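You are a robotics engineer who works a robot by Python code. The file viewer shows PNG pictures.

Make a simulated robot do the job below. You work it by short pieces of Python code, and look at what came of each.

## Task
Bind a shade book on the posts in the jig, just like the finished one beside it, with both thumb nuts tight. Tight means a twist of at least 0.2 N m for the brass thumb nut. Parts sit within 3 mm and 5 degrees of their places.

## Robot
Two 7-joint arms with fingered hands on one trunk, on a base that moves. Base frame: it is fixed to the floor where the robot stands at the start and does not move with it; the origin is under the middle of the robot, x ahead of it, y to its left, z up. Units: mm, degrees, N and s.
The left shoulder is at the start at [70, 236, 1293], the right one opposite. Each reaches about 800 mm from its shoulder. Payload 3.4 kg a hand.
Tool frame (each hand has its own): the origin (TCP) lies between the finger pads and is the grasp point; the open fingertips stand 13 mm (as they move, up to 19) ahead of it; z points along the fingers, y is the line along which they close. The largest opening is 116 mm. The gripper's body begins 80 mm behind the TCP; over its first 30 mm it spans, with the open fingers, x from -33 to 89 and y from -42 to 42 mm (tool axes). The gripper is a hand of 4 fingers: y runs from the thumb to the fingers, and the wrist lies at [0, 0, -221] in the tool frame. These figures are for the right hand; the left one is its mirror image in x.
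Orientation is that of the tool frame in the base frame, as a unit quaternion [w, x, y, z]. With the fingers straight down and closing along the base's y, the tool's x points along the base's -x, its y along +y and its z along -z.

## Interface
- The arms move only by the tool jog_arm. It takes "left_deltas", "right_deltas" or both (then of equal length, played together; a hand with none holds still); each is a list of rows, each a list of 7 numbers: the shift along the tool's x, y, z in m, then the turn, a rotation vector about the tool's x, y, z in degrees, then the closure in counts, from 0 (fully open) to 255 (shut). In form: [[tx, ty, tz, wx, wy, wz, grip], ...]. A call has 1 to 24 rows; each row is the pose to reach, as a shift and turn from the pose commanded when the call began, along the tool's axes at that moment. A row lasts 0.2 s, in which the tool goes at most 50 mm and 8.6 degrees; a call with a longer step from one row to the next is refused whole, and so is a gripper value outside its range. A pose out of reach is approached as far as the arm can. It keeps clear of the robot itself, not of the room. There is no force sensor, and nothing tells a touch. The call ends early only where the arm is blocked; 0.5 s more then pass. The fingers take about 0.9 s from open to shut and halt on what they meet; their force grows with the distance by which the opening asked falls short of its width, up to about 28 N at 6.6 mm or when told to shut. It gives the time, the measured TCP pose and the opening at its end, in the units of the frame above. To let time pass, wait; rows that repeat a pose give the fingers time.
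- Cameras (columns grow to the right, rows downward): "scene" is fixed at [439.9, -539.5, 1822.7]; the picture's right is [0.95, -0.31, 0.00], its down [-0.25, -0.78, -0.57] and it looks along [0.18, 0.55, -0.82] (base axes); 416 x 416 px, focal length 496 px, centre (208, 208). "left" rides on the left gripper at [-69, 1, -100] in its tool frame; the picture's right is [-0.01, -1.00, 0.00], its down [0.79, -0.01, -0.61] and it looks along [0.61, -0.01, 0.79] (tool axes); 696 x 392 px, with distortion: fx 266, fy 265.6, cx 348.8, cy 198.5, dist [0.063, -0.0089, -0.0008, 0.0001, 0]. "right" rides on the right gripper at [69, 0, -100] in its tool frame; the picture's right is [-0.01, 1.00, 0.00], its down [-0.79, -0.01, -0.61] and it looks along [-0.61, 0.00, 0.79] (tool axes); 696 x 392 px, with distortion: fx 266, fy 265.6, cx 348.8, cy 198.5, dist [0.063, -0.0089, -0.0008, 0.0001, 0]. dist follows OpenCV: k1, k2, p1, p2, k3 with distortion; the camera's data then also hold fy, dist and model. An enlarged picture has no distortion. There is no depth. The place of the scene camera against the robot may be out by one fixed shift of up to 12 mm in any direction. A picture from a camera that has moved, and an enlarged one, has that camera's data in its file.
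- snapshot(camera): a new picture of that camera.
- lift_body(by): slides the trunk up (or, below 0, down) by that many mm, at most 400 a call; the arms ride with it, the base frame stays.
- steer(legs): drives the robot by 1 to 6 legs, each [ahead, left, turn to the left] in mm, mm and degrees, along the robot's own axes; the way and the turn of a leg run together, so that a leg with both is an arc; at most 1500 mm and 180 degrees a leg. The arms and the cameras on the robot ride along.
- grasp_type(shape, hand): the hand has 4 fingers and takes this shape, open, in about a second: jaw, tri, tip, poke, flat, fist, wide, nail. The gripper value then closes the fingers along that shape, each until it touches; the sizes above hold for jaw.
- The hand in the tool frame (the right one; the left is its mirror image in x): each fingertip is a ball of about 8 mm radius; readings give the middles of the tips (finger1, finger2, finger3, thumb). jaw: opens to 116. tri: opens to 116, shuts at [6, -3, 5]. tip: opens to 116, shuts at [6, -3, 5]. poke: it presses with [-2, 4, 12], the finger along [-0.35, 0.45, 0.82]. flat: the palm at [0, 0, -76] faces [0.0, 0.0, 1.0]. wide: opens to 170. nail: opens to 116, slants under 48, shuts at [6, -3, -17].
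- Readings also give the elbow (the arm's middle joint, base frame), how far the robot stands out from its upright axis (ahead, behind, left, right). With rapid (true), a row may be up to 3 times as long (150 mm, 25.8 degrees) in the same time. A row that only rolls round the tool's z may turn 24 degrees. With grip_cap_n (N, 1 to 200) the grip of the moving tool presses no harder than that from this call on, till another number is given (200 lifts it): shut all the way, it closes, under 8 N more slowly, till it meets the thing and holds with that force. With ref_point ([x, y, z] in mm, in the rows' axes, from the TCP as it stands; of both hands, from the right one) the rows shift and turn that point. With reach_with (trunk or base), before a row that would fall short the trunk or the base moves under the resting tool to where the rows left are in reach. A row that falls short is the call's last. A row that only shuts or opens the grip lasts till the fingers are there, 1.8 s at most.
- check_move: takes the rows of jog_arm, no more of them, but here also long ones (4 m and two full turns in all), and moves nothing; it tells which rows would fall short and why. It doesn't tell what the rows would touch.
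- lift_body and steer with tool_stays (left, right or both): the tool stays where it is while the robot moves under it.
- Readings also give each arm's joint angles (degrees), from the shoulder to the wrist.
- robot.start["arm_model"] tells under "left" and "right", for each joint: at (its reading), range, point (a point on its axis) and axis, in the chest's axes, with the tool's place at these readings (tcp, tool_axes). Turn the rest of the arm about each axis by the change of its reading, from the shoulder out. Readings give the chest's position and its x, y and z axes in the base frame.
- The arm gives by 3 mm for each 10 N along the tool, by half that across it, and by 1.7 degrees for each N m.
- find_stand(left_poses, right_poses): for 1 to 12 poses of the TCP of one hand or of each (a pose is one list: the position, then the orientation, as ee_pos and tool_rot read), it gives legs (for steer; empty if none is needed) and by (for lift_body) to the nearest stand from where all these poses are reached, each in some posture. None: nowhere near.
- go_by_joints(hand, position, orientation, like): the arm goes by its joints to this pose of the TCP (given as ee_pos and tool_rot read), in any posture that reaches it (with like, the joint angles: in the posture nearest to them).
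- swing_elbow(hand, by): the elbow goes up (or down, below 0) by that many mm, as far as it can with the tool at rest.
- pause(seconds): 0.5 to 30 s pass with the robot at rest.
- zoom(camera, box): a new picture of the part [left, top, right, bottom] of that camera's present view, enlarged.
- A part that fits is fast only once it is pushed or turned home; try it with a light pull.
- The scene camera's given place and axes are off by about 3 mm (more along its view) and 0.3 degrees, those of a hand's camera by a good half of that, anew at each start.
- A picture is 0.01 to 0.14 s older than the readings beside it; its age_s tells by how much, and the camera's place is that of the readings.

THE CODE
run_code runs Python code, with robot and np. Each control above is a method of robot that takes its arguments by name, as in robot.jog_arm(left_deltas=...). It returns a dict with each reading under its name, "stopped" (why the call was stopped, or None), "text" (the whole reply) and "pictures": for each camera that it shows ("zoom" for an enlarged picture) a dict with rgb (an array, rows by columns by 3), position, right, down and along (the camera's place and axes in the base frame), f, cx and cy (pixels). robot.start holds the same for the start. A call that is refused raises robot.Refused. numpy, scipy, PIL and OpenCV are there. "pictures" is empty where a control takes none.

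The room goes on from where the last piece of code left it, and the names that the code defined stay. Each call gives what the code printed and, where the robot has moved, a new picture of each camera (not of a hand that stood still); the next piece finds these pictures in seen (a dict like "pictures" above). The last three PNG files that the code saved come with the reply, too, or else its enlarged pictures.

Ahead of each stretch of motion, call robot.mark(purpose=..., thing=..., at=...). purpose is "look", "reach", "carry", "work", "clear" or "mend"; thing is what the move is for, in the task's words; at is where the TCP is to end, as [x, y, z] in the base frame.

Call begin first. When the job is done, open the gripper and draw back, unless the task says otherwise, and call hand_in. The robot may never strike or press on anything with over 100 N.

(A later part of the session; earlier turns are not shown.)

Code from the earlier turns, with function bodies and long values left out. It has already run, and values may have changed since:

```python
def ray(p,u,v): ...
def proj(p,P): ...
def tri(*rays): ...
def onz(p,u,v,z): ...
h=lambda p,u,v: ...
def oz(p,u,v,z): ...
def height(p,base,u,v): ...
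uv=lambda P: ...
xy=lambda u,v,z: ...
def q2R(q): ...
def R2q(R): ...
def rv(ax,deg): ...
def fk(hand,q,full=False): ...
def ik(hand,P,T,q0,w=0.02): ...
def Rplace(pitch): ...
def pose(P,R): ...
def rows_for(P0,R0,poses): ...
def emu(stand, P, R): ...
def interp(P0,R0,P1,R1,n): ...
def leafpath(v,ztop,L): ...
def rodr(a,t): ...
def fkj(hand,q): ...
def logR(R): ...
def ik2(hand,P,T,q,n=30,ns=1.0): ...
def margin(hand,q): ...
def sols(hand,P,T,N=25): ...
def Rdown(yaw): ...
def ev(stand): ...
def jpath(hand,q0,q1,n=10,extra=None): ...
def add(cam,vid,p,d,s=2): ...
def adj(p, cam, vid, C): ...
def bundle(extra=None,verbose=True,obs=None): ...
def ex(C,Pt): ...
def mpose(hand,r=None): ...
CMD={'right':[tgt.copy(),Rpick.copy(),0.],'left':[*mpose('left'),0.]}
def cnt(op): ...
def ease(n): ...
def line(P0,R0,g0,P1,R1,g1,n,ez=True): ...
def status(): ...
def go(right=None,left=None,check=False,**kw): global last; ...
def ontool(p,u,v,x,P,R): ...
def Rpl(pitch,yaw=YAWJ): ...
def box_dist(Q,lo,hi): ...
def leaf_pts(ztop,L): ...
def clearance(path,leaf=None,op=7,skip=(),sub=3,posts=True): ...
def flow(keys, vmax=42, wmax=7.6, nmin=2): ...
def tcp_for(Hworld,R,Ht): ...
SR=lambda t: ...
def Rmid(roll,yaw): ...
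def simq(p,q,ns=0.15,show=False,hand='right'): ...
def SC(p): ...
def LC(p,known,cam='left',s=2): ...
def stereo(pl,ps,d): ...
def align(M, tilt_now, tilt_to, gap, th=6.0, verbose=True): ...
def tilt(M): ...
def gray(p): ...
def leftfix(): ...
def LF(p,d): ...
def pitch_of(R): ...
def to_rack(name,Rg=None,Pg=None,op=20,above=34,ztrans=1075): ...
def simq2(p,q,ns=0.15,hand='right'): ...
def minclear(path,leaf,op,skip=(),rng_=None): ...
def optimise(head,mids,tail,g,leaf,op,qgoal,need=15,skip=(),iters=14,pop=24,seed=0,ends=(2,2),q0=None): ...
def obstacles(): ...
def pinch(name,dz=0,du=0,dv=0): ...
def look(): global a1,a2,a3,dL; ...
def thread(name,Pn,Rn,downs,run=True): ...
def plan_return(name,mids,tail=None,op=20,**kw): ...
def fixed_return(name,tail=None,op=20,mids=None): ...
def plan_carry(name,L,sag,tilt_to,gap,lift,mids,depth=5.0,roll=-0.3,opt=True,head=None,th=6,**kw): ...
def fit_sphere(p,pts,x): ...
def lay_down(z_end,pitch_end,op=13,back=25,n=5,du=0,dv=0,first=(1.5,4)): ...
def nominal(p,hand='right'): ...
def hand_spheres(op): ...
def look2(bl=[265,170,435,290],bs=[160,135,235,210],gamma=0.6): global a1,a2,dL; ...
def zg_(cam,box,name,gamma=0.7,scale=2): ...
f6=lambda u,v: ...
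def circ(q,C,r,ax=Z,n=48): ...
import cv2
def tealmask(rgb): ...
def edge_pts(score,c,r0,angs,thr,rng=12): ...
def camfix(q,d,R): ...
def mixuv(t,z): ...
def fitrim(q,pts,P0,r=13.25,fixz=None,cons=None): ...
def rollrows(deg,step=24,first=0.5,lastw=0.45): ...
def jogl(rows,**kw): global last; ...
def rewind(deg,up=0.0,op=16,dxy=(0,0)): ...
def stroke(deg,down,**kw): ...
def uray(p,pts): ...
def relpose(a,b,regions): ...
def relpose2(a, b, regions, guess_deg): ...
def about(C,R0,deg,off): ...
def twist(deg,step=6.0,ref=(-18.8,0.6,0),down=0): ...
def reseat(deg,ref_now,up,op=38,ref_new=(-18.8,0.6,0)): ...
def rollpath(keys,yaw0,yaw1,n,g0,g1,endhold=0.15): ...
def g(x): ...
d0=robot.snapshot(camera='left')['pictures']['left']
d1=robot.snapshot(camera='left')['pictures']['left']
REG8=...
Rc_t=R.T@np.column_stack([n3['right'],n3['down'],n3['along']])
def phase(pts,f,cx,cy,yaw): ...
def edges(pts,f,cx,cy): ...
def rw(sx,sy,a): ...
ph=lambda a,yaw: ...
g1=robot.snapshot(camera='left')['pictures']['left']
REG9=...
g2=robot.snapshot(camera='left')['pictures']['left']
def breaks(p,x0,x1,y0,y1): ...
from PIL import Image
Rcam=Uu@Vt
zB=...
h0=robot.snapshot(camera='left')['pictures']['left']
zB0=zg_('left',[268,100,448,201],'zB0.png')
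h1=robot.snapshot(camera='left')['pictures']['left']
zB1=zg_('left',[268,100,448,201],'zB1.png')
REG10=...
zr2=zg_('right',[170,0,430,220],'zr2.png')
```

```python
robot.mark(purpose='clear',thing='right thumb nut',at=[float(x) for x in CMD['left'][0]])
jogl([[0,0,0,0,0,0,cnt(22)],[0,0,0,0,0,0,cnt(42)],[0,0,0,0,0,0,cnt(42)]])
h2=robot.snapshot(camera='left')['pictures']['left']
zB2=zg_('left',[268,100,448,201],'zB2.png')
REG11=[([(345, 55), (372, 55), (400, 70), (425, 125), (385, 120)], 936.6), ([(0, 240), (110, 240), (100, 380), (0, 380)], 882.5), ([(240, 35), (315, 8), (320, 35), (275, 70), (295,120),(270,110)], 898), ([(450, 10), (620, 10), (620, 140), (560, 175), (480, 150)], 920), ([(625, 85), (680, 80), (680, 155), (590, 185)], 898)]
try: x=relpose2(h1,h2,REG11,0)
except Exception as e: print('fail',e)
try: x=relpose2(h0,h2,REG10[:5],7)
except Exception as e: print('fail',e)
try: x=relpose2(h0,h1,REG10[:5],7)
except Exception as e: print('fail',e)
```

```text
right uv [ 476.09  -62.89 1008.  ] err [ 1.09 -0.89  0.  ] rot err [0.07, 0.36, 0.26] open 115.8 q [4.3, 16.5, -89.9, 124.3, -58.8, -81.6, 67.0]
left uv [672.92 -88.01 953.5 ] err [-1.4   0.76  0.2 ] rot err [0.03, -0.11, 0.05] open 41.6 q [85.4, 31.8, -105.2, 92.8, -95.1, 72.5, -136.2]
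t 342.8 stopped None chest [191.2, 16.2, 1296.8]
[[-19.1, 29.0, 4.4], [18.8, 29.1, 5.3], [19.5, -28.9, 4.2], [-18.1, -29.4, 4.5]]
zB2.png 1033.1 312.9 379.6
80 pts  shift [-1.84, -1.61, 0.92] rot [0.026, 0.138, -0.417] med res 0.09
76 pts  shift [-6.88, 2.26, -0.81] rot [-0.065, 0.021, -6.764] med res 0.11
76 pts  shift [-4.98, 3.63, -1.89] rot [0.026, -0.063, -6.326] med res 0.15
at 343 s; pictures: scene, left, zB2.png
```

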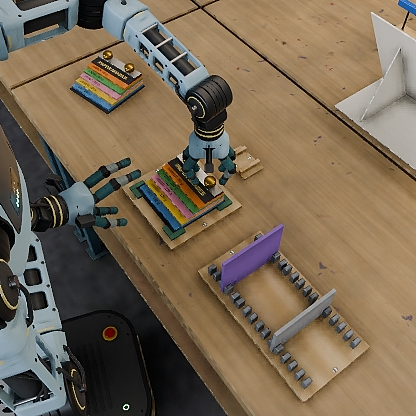

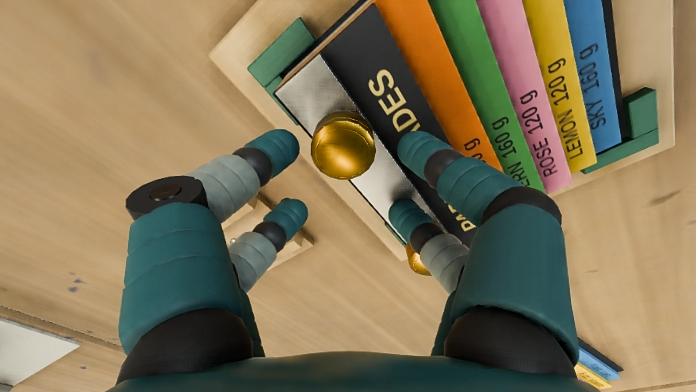

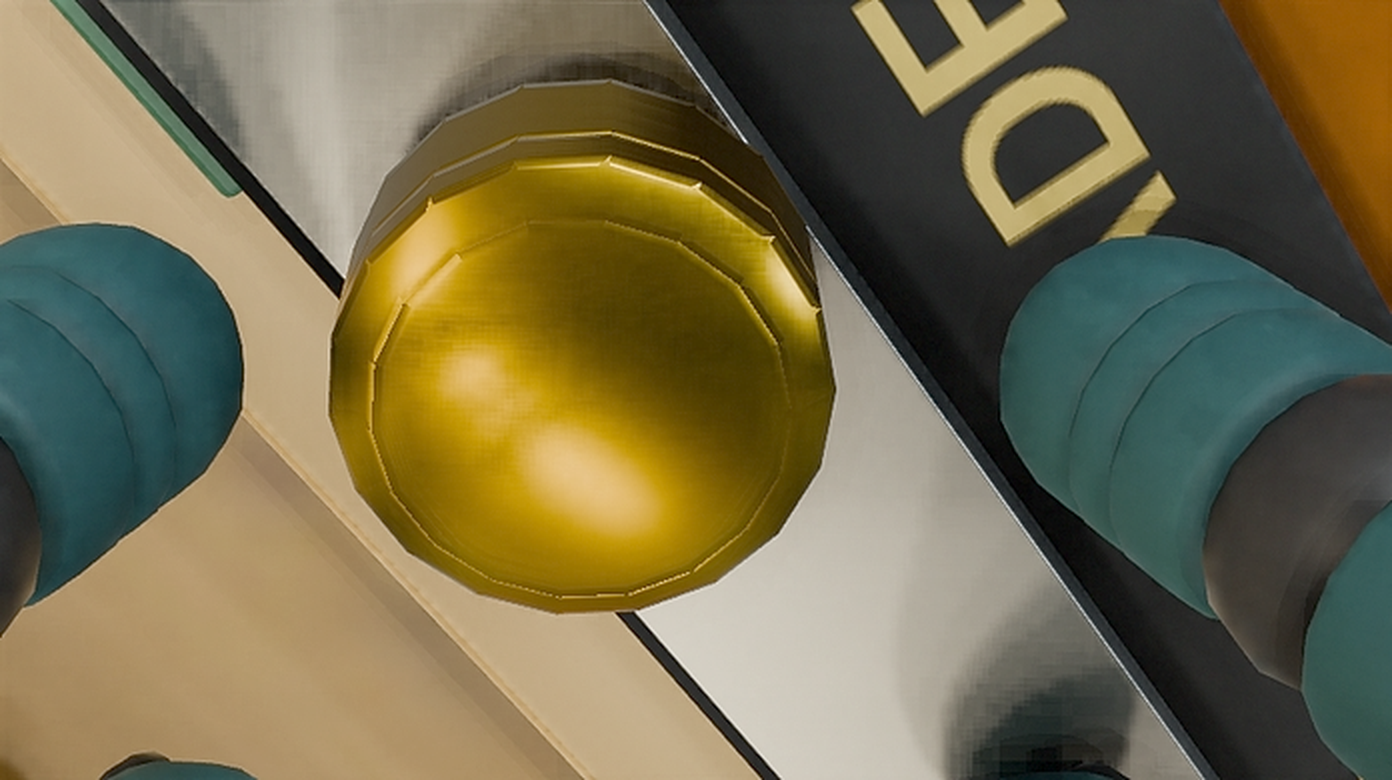

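```python
from scipy.ndimage import map_coordinates as mc, gaussian_filter as gfl
def rect(p,size=700,mm=0.05,dist=None):
    # top-down view on a plane normal to the tool axis
    f,cx,cy=p['f'],p['cx'],p['cy']
    g=(np.arange(size)-size/2)*mm
    X,Y=np.meshgrid(g,g)
    # plane at 95 mm along the tool from the camera; picture right = -y tool, down = +x tool
    Pw=np.stack([50.3+Y,-1.0-X,np.full_like(X,92.0)],-1)
    c=Pw@Rc_t
    u=c[...,0]/c[...,2]*f+cx;v=c[...,1]/c[...,2]*f+cy
    return cv2.remap(p['rgb'],u.astype(np.float32),v.astype(np.float32),cv2.INTER_CUBIC)
ims=[rect(p,size=800,mm=0.055) for p in (zB,zB0,zB1,zB2)]
M=np.vstack([np.hstack(ims[:2]),np.hstack(ims[2:])])
Image.fromarray((255*(M/255.)**0.7).astype(np.uint8)).save('rect.png')
def orient(im,mask,per):
    g=gfl(np.log(im.astype(float).sum(-1)+30),2.0)
    gy,gx=np.gradient(g);m=np.hypot(gx,gy);a=np.arctan2(gy,gx)
    z=(m**2*np.exp(1j*a*per))[mask].sum()
    return np.degrees(np.angle(z))/per,abs(z)/(m**2)[mask].sum()
for nm,pts in [('zB',[(437,240),(510,188),(600,166),(690,168),(773,206),(833,268)]),('zB0',[(487,178),(580,153),(672,160),(756,195),(818,259)]),('zB1',[(386,226),(454,160),(543,122),(638,122),(729,150),(802,207),(847,283)]),('zB2',[(369,263),(430,203),(517,165),(609,160),(698,184),(770,237),(818,310)])]:
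    a,w=edges(pts,zB['f'],zB['cx'],zB['cy']);print(nm,a,w,'phase',np.degrees(np.angle((w*np.exp(1j*np.radians(a*18))).sum()))/18)
```

```text
zB [-126.34 -104.65  -89.21  -65.42  -44.64] [4.71 4.67 4.5  4.67 4.65] phase -5.935779493843636
zB0 [-105.91  -86.04  -67.41  -44.61] [4.85 4.59 4.63 4.77] phase -5.981710842261531
zB1 [-134.1  -113.8   -90.52  -73.14  -52.46  -32.25] [5.02 4.88 4.68 4.74 4.8  4.83] phase 7.248623926941722
zB2 [-134.62 -114.47  -93.72  -74.98  -53.59  -34.17] [4.63 4.88 4.6  4.63 4.67 4.83] phase 5.740198636023897
at 343 s; pictures: rect.png
```

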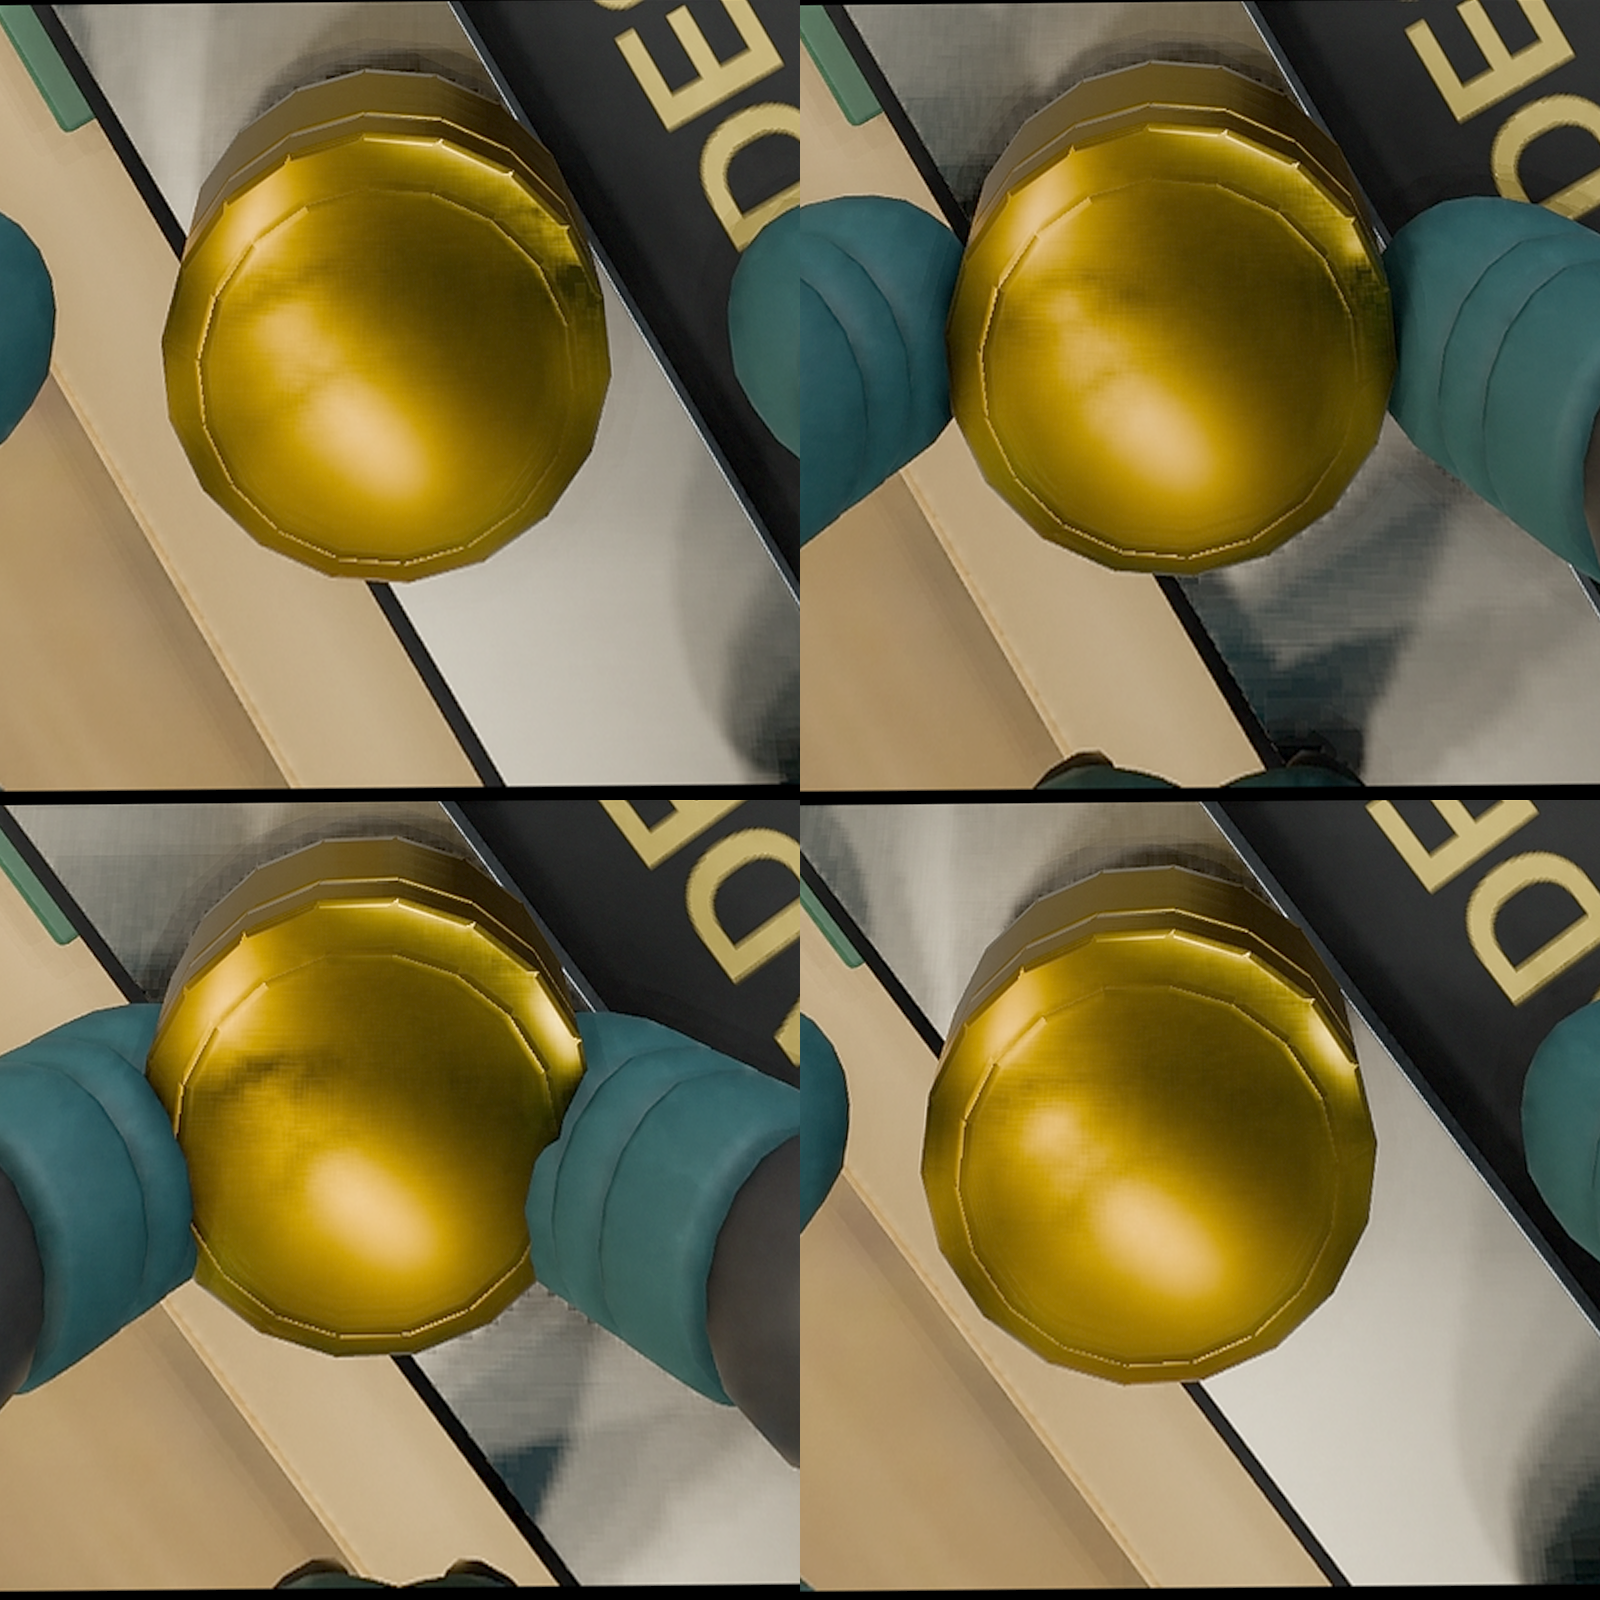

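```python
from scipy.optimize import least_squares
def rimfit(im,c0,r0,a0=-5,a1=185):
    f=im.astype(float)
    sat=(f[...,0]-f[...,2])/(f[...,0]+f[...,2]+10)
    sat=gfl(sat,1.0)
    pts=[]
    for a in np.radians(np.arange(a0,a1,0.5)):
        rr=np.arange(r0-14,r0+14,0.25)
        s=mc(sat,[c0[1]+rr*np.sin(a),c0[0]+rr*np.cos(a)],order=1)
        d=-np.gradient(gfl(s,3));i=d.argmax()
        pts.append((c0[0]+rr[i]*np.cos(a),c0[1]+rr[i]*np.sin(a)))
    pts=np.array(pts)
    def res(x):
        d=pts-x[:2];d=d*np.array([1,x[4]]);a=np.degrees(np.arctan2(d[:,1],d[:,0]));r=np.hypot(*d.T)
        return r*np.cos(np.radians((a-x[3]+10)%20-10))-x[2]
    best=min((least_squares(res,[c0[0],c0[1],r0,ph,1],loss='cauchy',f_scale=0.5) for ph in range(0,20,4)),key=lambda s:s.cost)
    return best.x,np.median(abs(best.fun))
def linefit(im,p0,p1):
    g=gfl(np.log(im.astype(float).sum(-1)+20),1.0);p0=np.array(p0,float);p1=np.array(p1,float)
    t=(p1-p0)/np.linalg.norm(p1-p0);n=np.array([t[1],-t[0]]);P=[]
    for s in np.linspace(0,1,60):
        q=p0+(p1-p0)*s;rr=np.arange(-9,9,0.25);v=mc(g,[q[1]+rr*n[1],q[0]+rr*n[0]],order=1);d=np.gradient(gfl(v,3));P.append(q+n*rr[d.argmax()])
    return np.array(P)
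for nm,im,c,segs in [('before',ims[0],(386,358),[((66,15),(175,210)),((402,610),(490,765))]),('after',ims[3],(349,360),[((18,75),(130,222)),((405,598),(535,770))])]:
    x,m=rimfit(im,c,221)
    P=np.vstack([linefit(im,*s) for s in segs]);k=np.polyfit(P[:,1],P[:,0],1);e=P[:,0]-np.polyval(k,P[:,1])
    ang=np.degrees(np.arctan2(1,k[0]))
    print(nm,x,'res',m,'strip',ang,e.std(),'nut-strip',(x[3]-ang)%20)
```

```text
before [385.67 357.52 221.68  -5.74   1.  ] res 0.20001237585469767 strip 59.79939917830061 0.1625877531788839 nut-strip 14.457007006040328
after [348.32 356.97 224.78   6.26   1.  ] res 0.20085481233469693 strip 53.184861868401555 0.21265701940309986 nut-strip 13.07672813384869
at 343 s; pictures: none, as the robot has not moved
```

```python
def nutphase(p,c=(349,360),segs=[((18,75),(130,222)),((405,598),(535,770))]):
    im=rect(p,size=800,mm=0.055)
    x,m=rimfit(im,c,223)
    x,m=rimfit(im,x[:2],x[2]+1)
    P=np.vstack([linefit(im,*s) for s in segs]);k=np.polyfit(P[:,1],P[:,0],1);e=P[:,0]-np.polyval(k,P[:,1])
    ang=np.degrees(np.arctan2(1,k[0]))
    print(x,'res',round(m,2),'strip',round(ang,2),round(e.std(),2),'nut-strip',round((x[3]-ang)%20,2))
    return (x[3]-ang)%20
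zp=lambda: robot.zoom(camera='left',box=[268,100,448,201])['pictures']['zoom']
nutphase(zB2);nutphase(zp())
r=robot.pause(seconds=5);nutphase(zp())
r=robot.pause(seconds=10);zB3=zp();nutphase(zB3)
Image.fromarray((255*(np.hstack([rect(zB2,800,0.055),rect(zB3,800,0.055)])/255.)**0.7).astype(np.uint8)).save('rect2.png')
```

```text
[348.31 356.93 224.8    6.26   1.  ] res 0.2 strip 53.18 0.21 nut-strip 13.07
[348.32 356.91 224.8   26.24   1.  ] res 0.2 strip 53.18 0.22 nut-strip 13.05
[348.46 357.22 224.71   6.25   1.  ] res 0.21 strip 53.18 0.21 nut-strip 13.06
[348.41 357.34 224.71   6.28   1.  ] res 0.22 strip 53.18 0.21 nut-strip 13.09
at 358 s; pictures: scene, rect2.png
```

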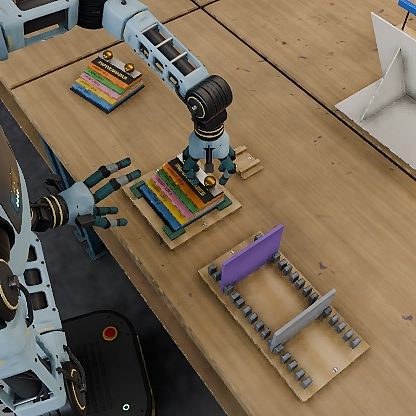

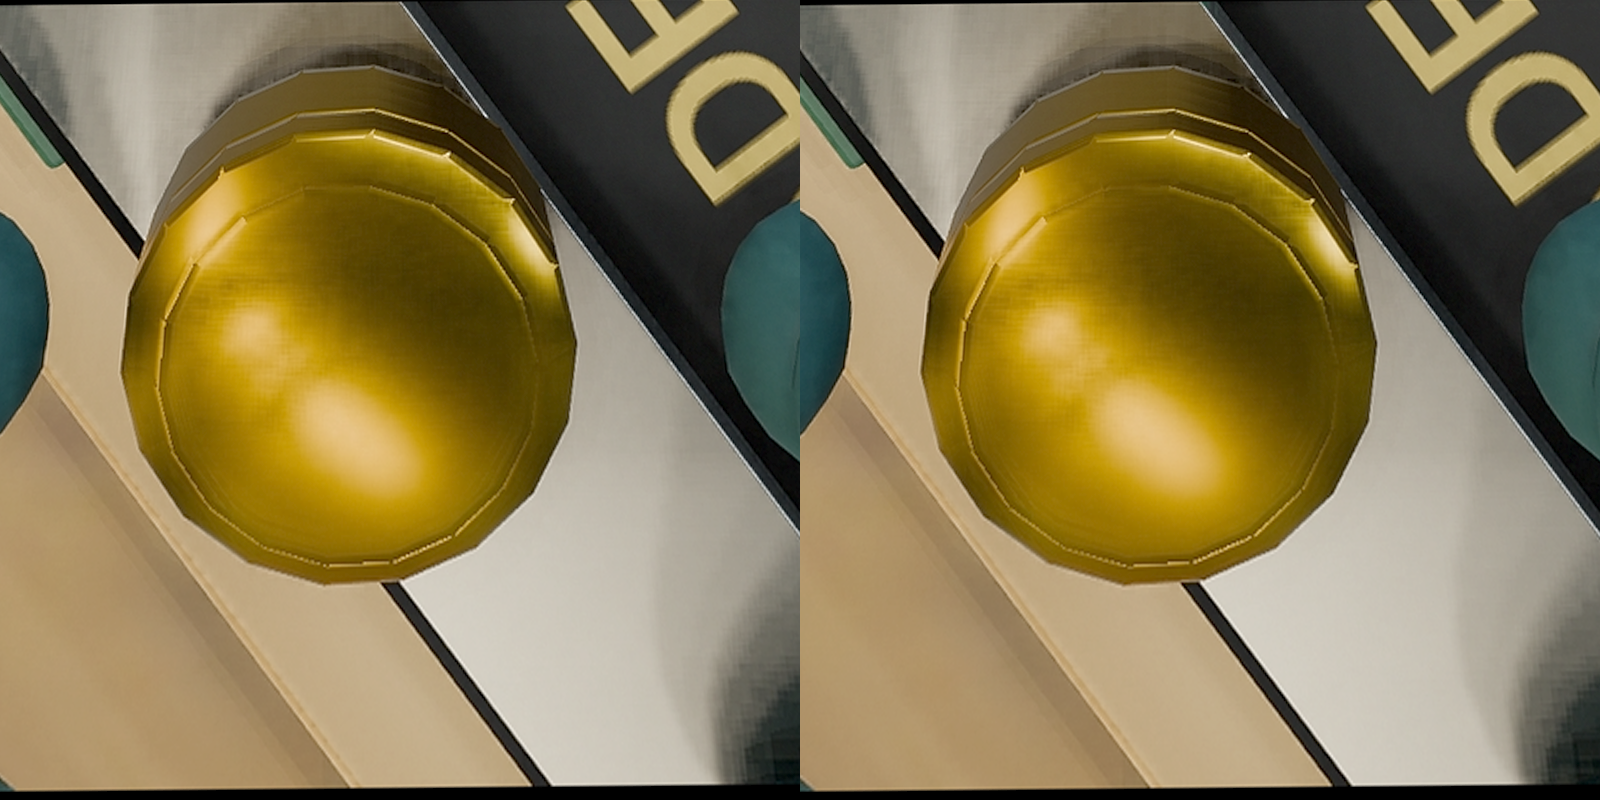

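```python
for nm,im,c,r0,a0,a1,segs in [('before',ims[0],(386,358),222,25,155,[((66,15),(175,210)),((402,610),(490,765))]),
   ('closed',ims[1],(371,348),223,25,155,[((55,15),(120,130))]),
   ('loaded',ims[2],(366,326),229,50,128,[((20,50),(110,170)),((430,595),(500,690))]),
   ('after',ims[3],(349,360),224,50,128,[((18,75),(130,222)),((405,598),(535,770))]),
   ('after',ims[3],(349,360),224,25,155,[((18,75),(130,222)),((405,598),(535,770))])]:
    x,m=rimfit(im,c,r0,a0,a1)
    P=np.vstack([linefit(im,*s) for s in segs]);k=np.polyfit(P[:,1],P[:,0],1);e=P[:,0]-np.polyval(k,P[:,1])
    ang=np.degrees(np.arctan2(1,k[0]))
    print(nm,x,'res',round(m,2),'strip',round(ang,2),round(e.std(),2),'nut-strip',round((x[3]-ang)%20,2))
for k,v in list(globals().items()):
    if isinstance(v,dict) and 'rgb' in v and abs(v.get('f',0)-1033.1)<1: print(k,v['cx'],v['cy'],uv(np.array(v['position'])))
```

```text
before [385.59 356.94 222.02  14.18   1.  ] res 0.21 strip 59.8 0.16 nut-strip 14.38
closed [369.86 354.93 218.96  14.1    1.01] res 0.43 strip 59.86 0.2 nut-strip 14.23
loaded [366.47 325.92 226.33   7.6    0.99] res 0.22 strip 52.44 1.05 nut-strip 15.16
after [348.71 355.2  223.25   6.27   0.99] res 0.2 strip 53.18 0.21 nut-strip 13.08
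after [348.14 353.5  226.09   6.37   0.99] res 0.22 strip 53.18 0.21 nut-strip 13.19
n2 312.9 379.6 [ 687.96  -66.24 1056.1 ]
n3 312.9 379.6 [ 648.75  -70.38 1051.6 ]
zB 312.9 379.6 [ 638.05 -150.39 1053.9 ]
zB0 312.9 379.6 [ 638.59 -148.14 1052.3 ]
zB1 312.9 379.6 [ 633.21 -143.72 1052.1 ]
zB2 312.9 379.6 [ 631.63 -144.35 1052.4 ]
zB3 312.9 379.6 [ 631.63 -144.35 1052.4 ]
at 358 s; pictures: none, as the robot has not moved
```

```python
from PIL import ImageDraw
names=['a0','b4','b5','c0','d0','e0','g0','g1','g2','h0','h1','h2']
W=Image.new('RGB',(4*400,3*320))
for i,k in enumerate(names):
    im=Image.fromarray(globals()[k]['rgb']).crop((248,80,448,240)).resize((400,320),Image.LANCZOS)
    ImageDraw.Draw(im).text((5,5),k,fill=(255,0,0))
    W.paste(im,((i%4)*400,(i//4)*320))
W.save('hist.png')
import linecache
ks=sorted([k for k in linecache.cache if k.startswith('code')],key=lambda s:int(s[4:]))
print(ks[-5:],len(ks))
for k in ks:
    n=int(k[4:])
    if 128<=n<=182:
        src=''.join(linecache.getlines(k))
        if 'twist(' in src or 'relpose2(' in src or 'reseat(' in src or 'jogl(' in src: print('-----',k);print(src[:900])
```

```text
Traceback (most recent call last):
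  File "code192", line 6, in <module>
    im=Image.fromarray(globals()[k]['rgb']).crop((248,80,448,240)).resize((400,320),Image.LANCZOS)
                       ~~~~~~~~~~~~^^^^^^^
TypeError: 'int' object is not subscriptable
at 358 s; pictures: none, as the robot has not moved
```

```python
names=[k for k in ['a0','b4','b5','c0','d0','d1','e0','g0','g1','g2','h0','h1'] if isinstance(globals().get(k),dict)]
print(names)
W=Image.new('RGB',(4*400,3*320))
for i,k in enumerate(names):
    im=Image.fromarray(globals()[k]['rgb']).crop((248,80,448,240)).resize((400,320),Image.LANCZOS)
    ImageDraw.Draw(im).text((5,5),k,fill=(255,0,0))
    W.paste(im,((i%4)*400,(i//4)*320))
W.save('hist.png')
import linecache
ks=sorted([k for k in linecache.cache if k.startswith('code') and k[4:].isdigit()],key=lambda s:int(s[4:]))
print(ks[-5:],len(ks))
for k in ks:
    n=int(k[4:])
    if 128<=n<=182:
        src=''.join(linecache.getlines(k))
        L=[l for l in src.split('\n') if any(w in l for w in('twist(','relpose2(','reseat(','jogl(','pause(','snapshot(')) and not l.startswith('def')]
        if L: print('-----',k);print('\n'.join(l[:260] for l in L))
```

```text
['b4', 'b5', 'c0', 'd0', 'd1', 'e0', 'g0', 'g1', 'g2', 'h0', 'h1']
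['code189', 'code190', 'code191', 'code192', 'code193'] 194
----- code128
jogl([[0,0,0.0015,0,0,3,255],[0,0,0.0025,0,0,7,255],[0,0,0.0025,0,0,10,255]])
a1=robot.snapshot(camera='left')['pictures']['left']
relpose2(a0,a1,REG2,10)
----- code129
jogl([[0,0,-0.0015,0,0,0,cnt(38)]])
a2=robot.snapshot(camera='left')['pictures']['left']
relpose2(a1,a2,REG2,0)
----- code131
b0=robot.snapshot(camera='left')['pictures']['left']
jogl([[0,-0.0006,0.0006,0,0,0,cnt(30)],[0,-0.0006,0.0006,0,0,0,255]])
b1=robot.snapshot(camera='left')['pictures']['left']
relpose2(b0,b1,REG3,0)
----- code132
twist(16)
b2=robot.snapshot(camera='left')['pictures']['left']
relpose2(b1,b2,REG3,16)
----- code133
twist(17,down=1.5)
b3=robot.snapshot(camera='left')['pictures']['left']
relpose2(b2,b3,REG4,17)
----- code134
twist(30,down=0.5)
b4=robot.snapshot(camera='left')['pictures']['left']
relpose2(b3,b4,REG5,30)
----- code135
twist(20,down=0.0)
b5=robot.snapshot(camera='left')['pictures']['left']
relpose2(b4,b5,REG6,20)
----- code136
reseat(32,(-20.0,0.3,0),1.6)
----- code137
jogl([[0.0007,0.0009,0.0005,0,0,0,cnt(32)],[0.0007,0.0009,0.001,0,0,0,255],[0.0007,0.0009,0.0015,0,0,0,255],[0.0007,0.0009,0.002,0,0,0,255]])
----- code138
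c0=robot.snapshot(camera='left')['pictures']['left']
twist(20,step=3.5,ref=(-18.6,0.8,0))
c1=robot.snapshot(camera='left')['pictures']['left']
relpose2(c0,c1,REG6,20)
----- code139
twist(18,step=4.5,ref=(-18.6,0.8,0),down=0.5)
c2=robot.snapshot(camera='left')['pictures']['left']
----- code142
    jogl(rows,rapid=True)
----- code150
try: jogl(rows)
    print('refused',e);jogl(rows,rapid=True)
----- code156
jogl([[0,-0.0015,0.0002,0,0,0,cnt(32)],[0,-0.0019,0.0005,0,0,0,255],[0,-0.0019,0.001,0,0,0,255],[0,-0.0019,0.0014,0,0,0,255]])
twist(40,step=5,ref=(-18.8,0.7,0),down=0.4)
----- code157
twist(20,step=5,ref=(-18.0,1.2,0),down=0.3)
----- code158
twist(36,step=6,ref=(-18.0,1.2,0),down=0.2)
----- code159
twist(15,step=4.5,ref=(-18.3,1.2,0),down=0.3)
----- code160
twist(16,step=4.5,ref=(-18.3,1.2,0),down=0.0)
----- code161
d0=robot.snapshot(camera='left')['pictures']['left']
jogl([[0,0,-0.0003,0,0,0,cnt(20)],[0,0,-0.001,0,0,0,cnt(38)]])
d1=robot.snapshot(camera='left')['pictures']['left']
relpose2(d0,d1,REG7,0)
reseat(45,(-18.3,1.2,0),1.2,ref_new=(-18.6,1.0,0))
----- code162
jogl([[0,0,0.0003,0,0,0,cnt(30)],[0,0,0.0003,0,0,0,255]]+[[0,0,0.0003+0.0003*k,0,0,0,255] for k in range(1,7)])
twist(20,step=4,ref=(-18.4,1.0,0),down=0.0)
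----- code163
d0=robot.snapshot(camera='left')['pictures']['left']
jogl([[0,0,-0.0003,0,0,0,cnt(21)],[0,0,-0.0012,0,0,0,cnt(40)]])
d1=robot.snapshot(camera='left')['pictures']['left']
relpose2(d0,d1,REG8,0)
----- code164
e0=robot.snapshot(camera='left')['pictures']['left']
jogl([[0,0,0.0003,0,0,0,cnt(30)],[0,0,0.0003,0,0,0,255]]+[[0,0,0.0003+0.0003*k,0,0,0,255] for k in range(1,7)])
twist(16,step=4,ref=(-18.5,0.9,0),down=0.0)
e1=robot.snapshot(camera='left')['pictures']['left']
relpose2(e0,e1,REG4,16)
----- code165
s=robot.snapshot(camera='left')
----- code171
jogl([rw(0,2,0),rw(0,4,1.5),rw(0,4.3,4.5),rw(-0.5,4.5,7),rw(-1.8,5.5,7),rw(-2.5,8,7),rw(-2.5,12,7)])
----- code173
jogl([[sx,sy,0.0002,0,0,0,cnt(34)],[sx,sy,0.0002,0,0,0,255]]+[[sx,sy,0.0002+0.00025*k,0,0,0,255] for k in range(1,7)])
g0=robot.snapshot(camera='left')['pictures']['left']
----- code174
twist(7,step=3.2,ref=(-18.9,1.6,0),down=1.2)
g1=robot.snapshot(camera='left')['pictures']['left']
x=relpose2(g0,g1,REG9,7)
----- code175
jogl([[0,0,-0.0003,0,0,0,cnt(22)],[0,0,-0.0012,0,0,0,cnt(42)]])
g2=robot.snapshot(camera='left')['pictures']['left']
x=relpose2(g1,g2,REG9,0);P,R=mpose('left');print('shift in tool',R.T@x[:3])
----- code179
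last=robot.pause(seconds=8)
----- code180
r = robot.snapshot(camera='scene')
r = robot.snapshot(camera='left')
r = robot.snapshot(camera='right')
at 358 s; pictures: hist.png
```

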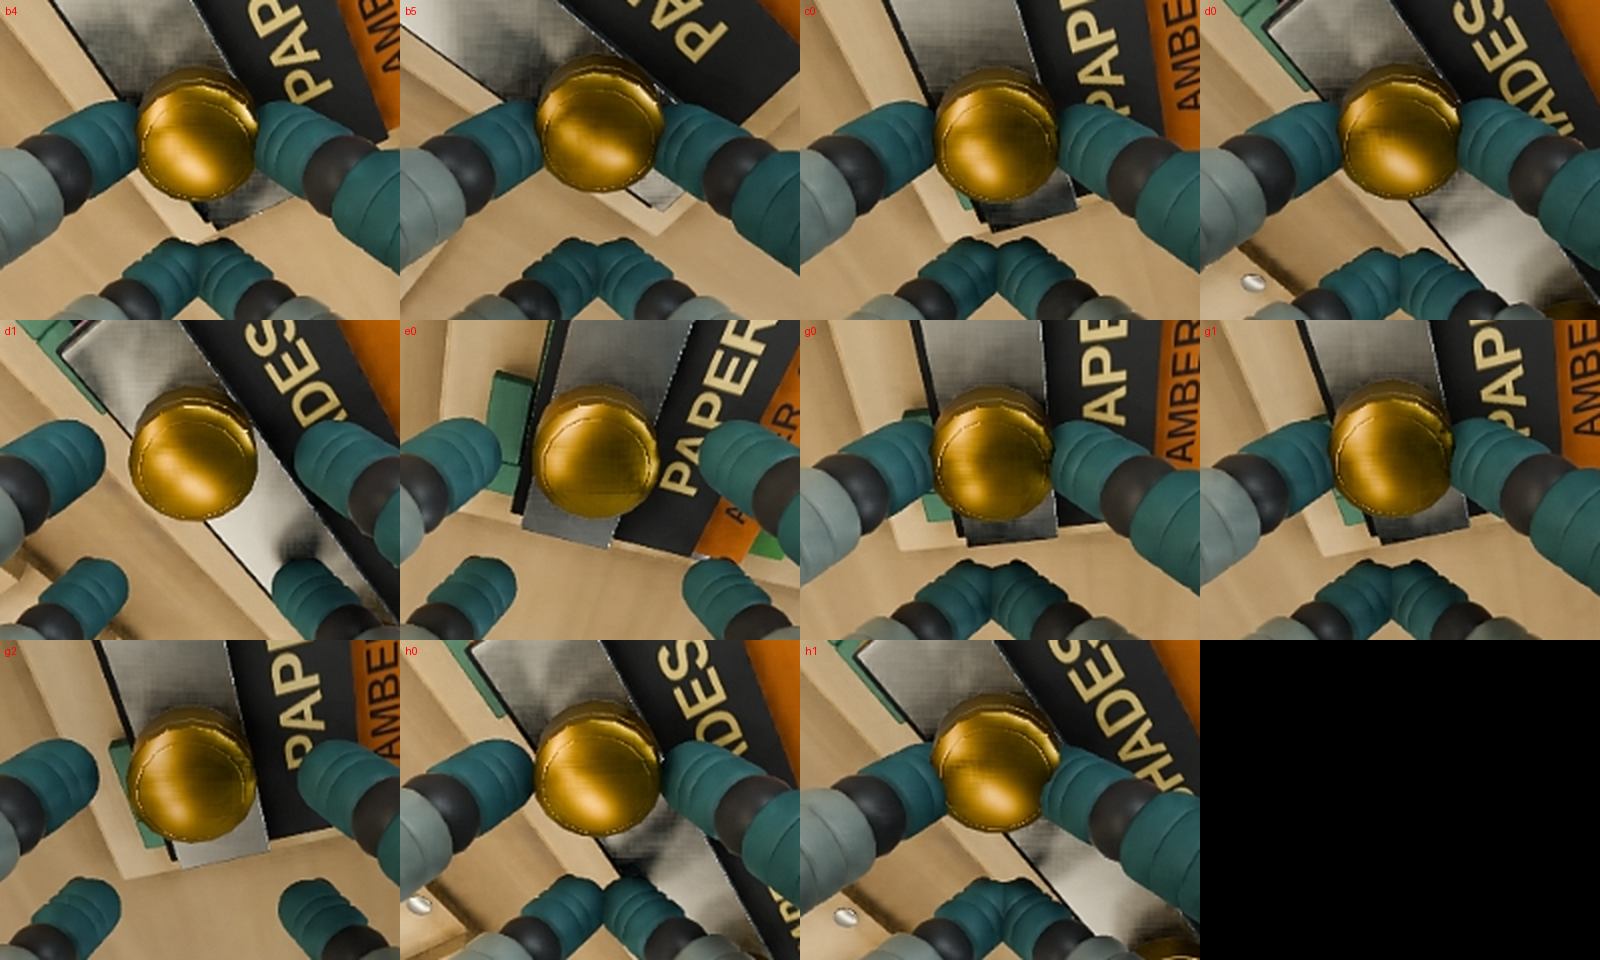

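```python
for nm,a,b,reg in [('B last tightening',d0,d1,REG8),('A check',g1,g2,REG9),('B now',h1,h2,REG11)]:
    x=relpose2(a,b,reg,0)
    Rm=np.column_stack([a['right'],a['down'],a['along']]);Rt=Rm@Rcam.T
    r=Rt@np.array([50.3,0,105]);sh=x[:3]+np.cross(np.radians(x[3:]),r)
    print(nm,'pinch shift in tool',Rt.T@sh,'rot in tool',Rt.T@x[3:])
zr3=zg_('right',[170,0,430,220],'zr3.png')
def gshift(a,b,box):
    l,t,r_,bt=box
    A=cv2.cvtColor(a['rgb'],cv2.COLOR_RGB2GRAY)[t:bt,l:r_].astype(np.float32);B=cv2.cvtColor(b['rgb'],cv2.COLOR_RGB2GRAY)[t:bt,l:r_].astype(np.float32)
    w=np.eye(2,3,dtype=np.float32);cc,w=cv2.findTransformECC(A,B,w,cv2.MOTION_TRANSLATION);return w[:,2],cc
print('jig block',gshift(zr2,zr3,(235,285,290,380)))
print('jig block2',gshift(zr2,zr3,(140,5,200,60)))
print('leaves',gshift(zr2,zr3,(240,20,390,190)))
print('cover',gshift(zr2,zr3,(400,20,435,250)))
print('nutA',gshift(zr2,zr3,(440,8,490,82)))
```

```text
78 pts  shift [-2.04, -0.1, 0.8] rot [-0.013, 0.005, -0.563] med res 0.09
B last tightening pinch shift in tool [-0.8  -1.41 -0.78] rot in tool [ 0.01 -0.01  0.56]
98 pts  shift [-0.28, -1.28, -0.04] rot [0.024, 0.072, -0.372] med res 0.08
A check pinch shift in tool [-1.21 -0.16  0.03] rot in tool [0.07 0.03 0.37]
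80 pts  shift [-1.84, -1.61, 0.92] rot [0.026, 0.138, -0.417] med res 0.09
B now pinch shift in tool [-2.14 -1.13 -0.9 ] rot in tool [ 0.14 -0.02  0.42]
zr3.png 484.5 433.1 350.2
jig block (array([ 0.54, -2.09], dtype=float32), 0.998840619845411)
jig block2 (array([ 0.73, -2.06], dtype=float32), 0.9976058179510894)
leaves (array([ 0.33, -2.06], dtype=float32), 0.9928331491275171)
cover (array([ 0.14, -1.6 ], dtype=float32), 0.9851133836120863)
nutA (array([ 0.24, -1.49], dtype=float32), 0.9701478501537207)
at 358 s; pictures: zr3.png
```

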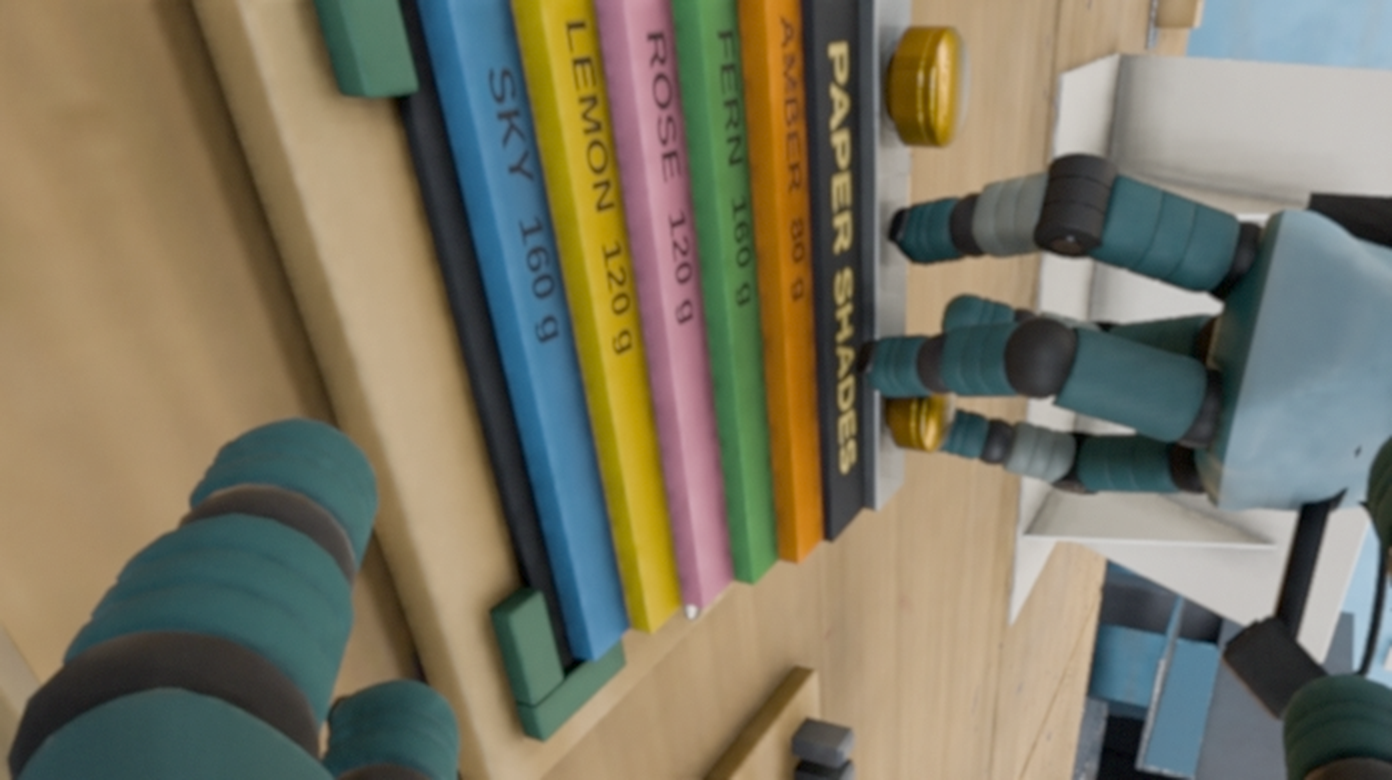

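```python
print([j['range'] for j in robot.start['arm_model']['left']['joints']] if 'joints' in robot.start['arm_model']['left'] else robot.start['arm_model']['left'])
sx,sy=-0.0007,0.0011
robot.mark(purpose='mend',thing='right thumb nut',at=[float(x) for x in CMD['left'][0]+CMD['left'][1]@np.array([sx*1000,sy*1000,0])])
jogl([[sx,sy,-0.0012,0,0,0,cnt(30)],[sx,sy,-0.0012,0,0,0,255]]+[[sx,sy,-0.0012+0.00025*k,0,0,0,255] for k in range(1,7)])
k0=robot.snapshot(camera='left')['pictures']['left']
zK0=zg_('left',[268,100,448,201],'zK0.png')
```

```text
{'at': [83.17, 48.51, -66.02, 122.36, -83.72, 108.28, -16.13], 'range': [[-66.0, 170.0], [-23.0, 147.0], [-147.0, 147.0], [2.0, 144.0], [-164.0, 164.0], [-115.0, 115.0], [-172.0, 172.0]], 'point': [[66.9, 169.2, 0.3], [66.9, 236.1, 0.3], [120.9, 297.5, -6.1], [267.7, 423.6, -11.6], [320.3, 343.9, 22.1], [374.4, 155.6, 87.1], [374.6, 155.6, 32.1]], 'axis': [[0.0, -1.0, 0.0], [0.1166, 0.0, 0.9932], [-0.6579, -0.7491, 0.0772], [0.1959, -0.2692, -0.9429], [-0.2621, 0.9122, -0.3149], [0.9607, 0.2775, 0.0043], [-0.0045, 0.0001, 1.0]], 'slides': [False, False, False, False, False, False, False], 'tcp': [375.4, 155.6, -134.3], 'tool_axes': [[-1.0, 0.0002, -0.0045], [0.0002, 1.0, -0.0001], [0.0045, -0.0001, -1.0]]}
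right uv [ 476.5   -62.92 1007.9 ] err [ 1.5  -0.92 -0.1 ] rot err [0.07, 0.36, 0.26] open 115.8 q [4.3, 16.5, -89.9, 124.4, -58.9, -81.6, 66.9]
left uv [673.68 -91.11 953.5 ] err [-1.1  -1.11  0.5 ] rot err [-0.08, -0.14, 0.05] open 19.0 q [85.4, 31.5, -105.2, 92.7, -95.3, 72.5, -135.9]
t 360.7 stopped None chest [191.3, 15.2, 1296.4]
[[-19.3, 18.0, 3.2], [18.9, 0.3, 1.9], [18.9, -9.0, 1.7], [-18.0, -17.4, 2.4]]
zK0.png 1033.1 312.9 379.6
at 361 s; pictures: scene, left, zK0.png
```

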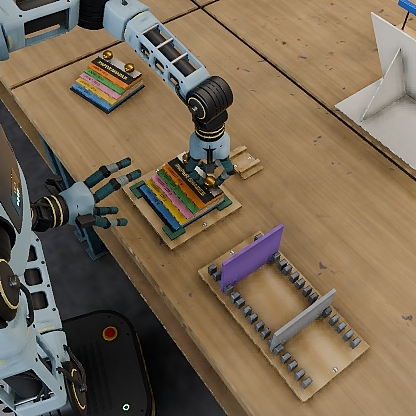

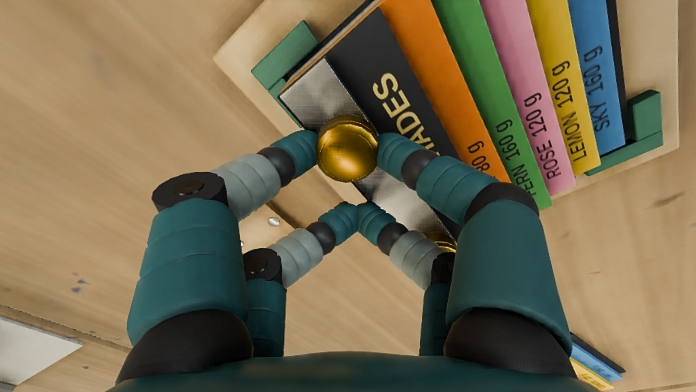

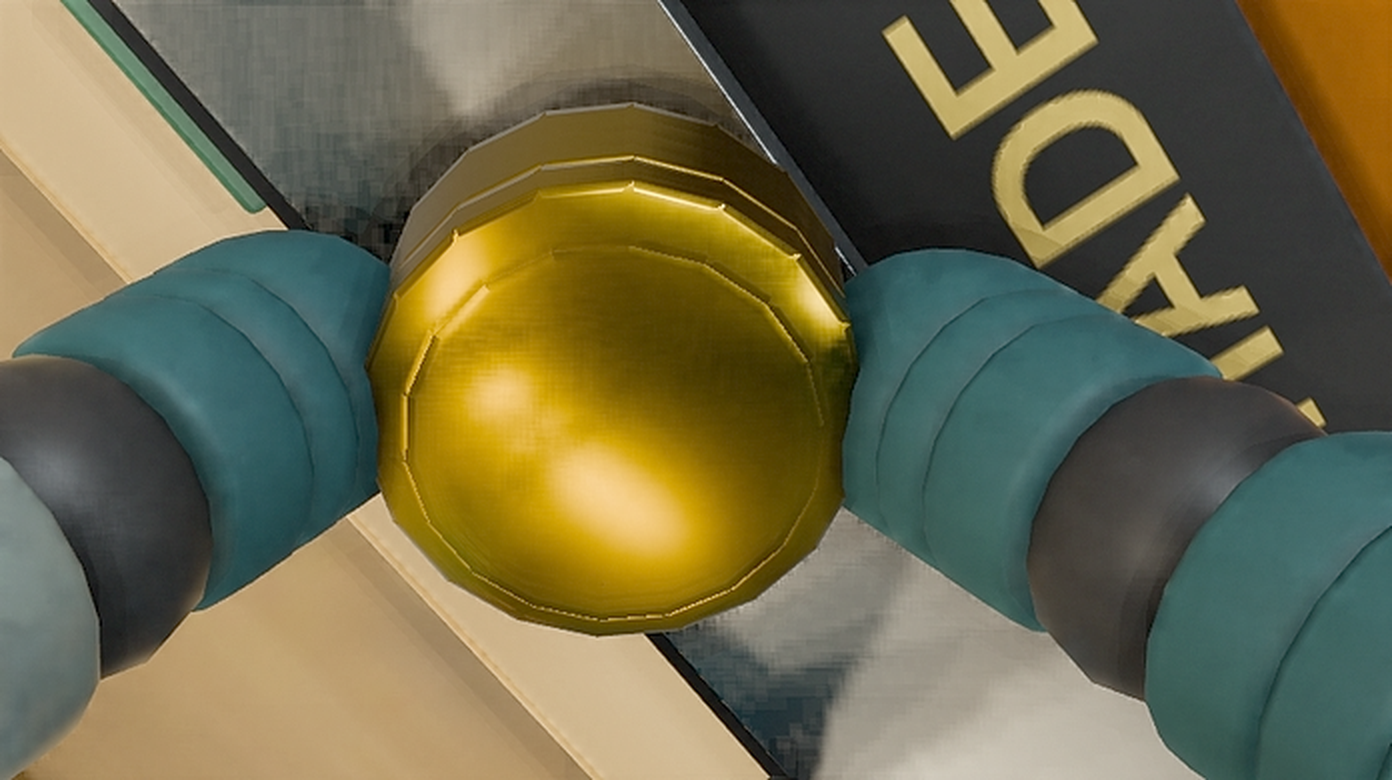

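```python
def ph2(p,c,r0=224,a0=35,a1=145):
    im=rect(p,size=800,mm=0.055)
    x,m=rimfit(im,c,r0,a0,a1);x,m=rimfit(im,x[:2],x[2]+1,a0,a1)
    print('rim',x,'res',round(m,2),'phase',round(x[3]%20,2));return x
xk0=ph2(zK0,(376,380))
try: relpose2(h2,k0,REG11,0)
except Exception as e: print('fail')
robot.mark(purpose='work',thing='right thumb nut',at=[float(x) for x in CMD['left'][0]])
twist(7,step=3.2,ref=(-18.7,0.5,0),down=0.0)
k1=robot.snapshot(camera='left')['pictures']['left']
zK1=zg_('left',[268,100,448,201],'zK1.png')
xk1=ph2(zK1,xk0[:2])
try: x=relpose2(k0,k1,REG11,7)
except Exception as e: print('fail')
```

```text
rim [378.56 381.88 223.08  23.59   0.99] res 0.43 phase 3.59
80 pts  shift [0.97, -1.55, -0.67] rot [0.008, -0.155, -0.038] med res 0.09
right uv [ 476.34  -63.08 1008.  ] err [ 1.34 -1.08  0.  ] rot err [0.07, 0.36, 0.26] open 115.8 q [4.3, 16.5, -90.0, 124.4, -58.9, -81.6, 67.0]
left uv [675.52 -92.24 952.1 ] err [-1.04 -0.81 -0.9 ] rot err [-0.11, -0.5, 0.18] open 16.7 q [85.4, 31.3, -105.3, 92.6, -95.5, 72.3, -142.6]
t 361.9 stopped None chest [191.6, 15.0, 1296.4]
[[-18.8, 14.7, 3.3], [19.0, -4.2, -1.4], [18.9, -9.0, 1.7], [-18.0, -14.1, 2.5]]
zK1.png 1033.1 312.9 379.6
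rim [376.72 418.93 189.74 -23.96   1.01] res 0.37 phase 16.04
79 pts  shift [-6.65, 0.97, -1.65] rot [0.487, -0.249, -6.774] med res 0.12
at 362 s; pictures: scene, left, zK1.png
```

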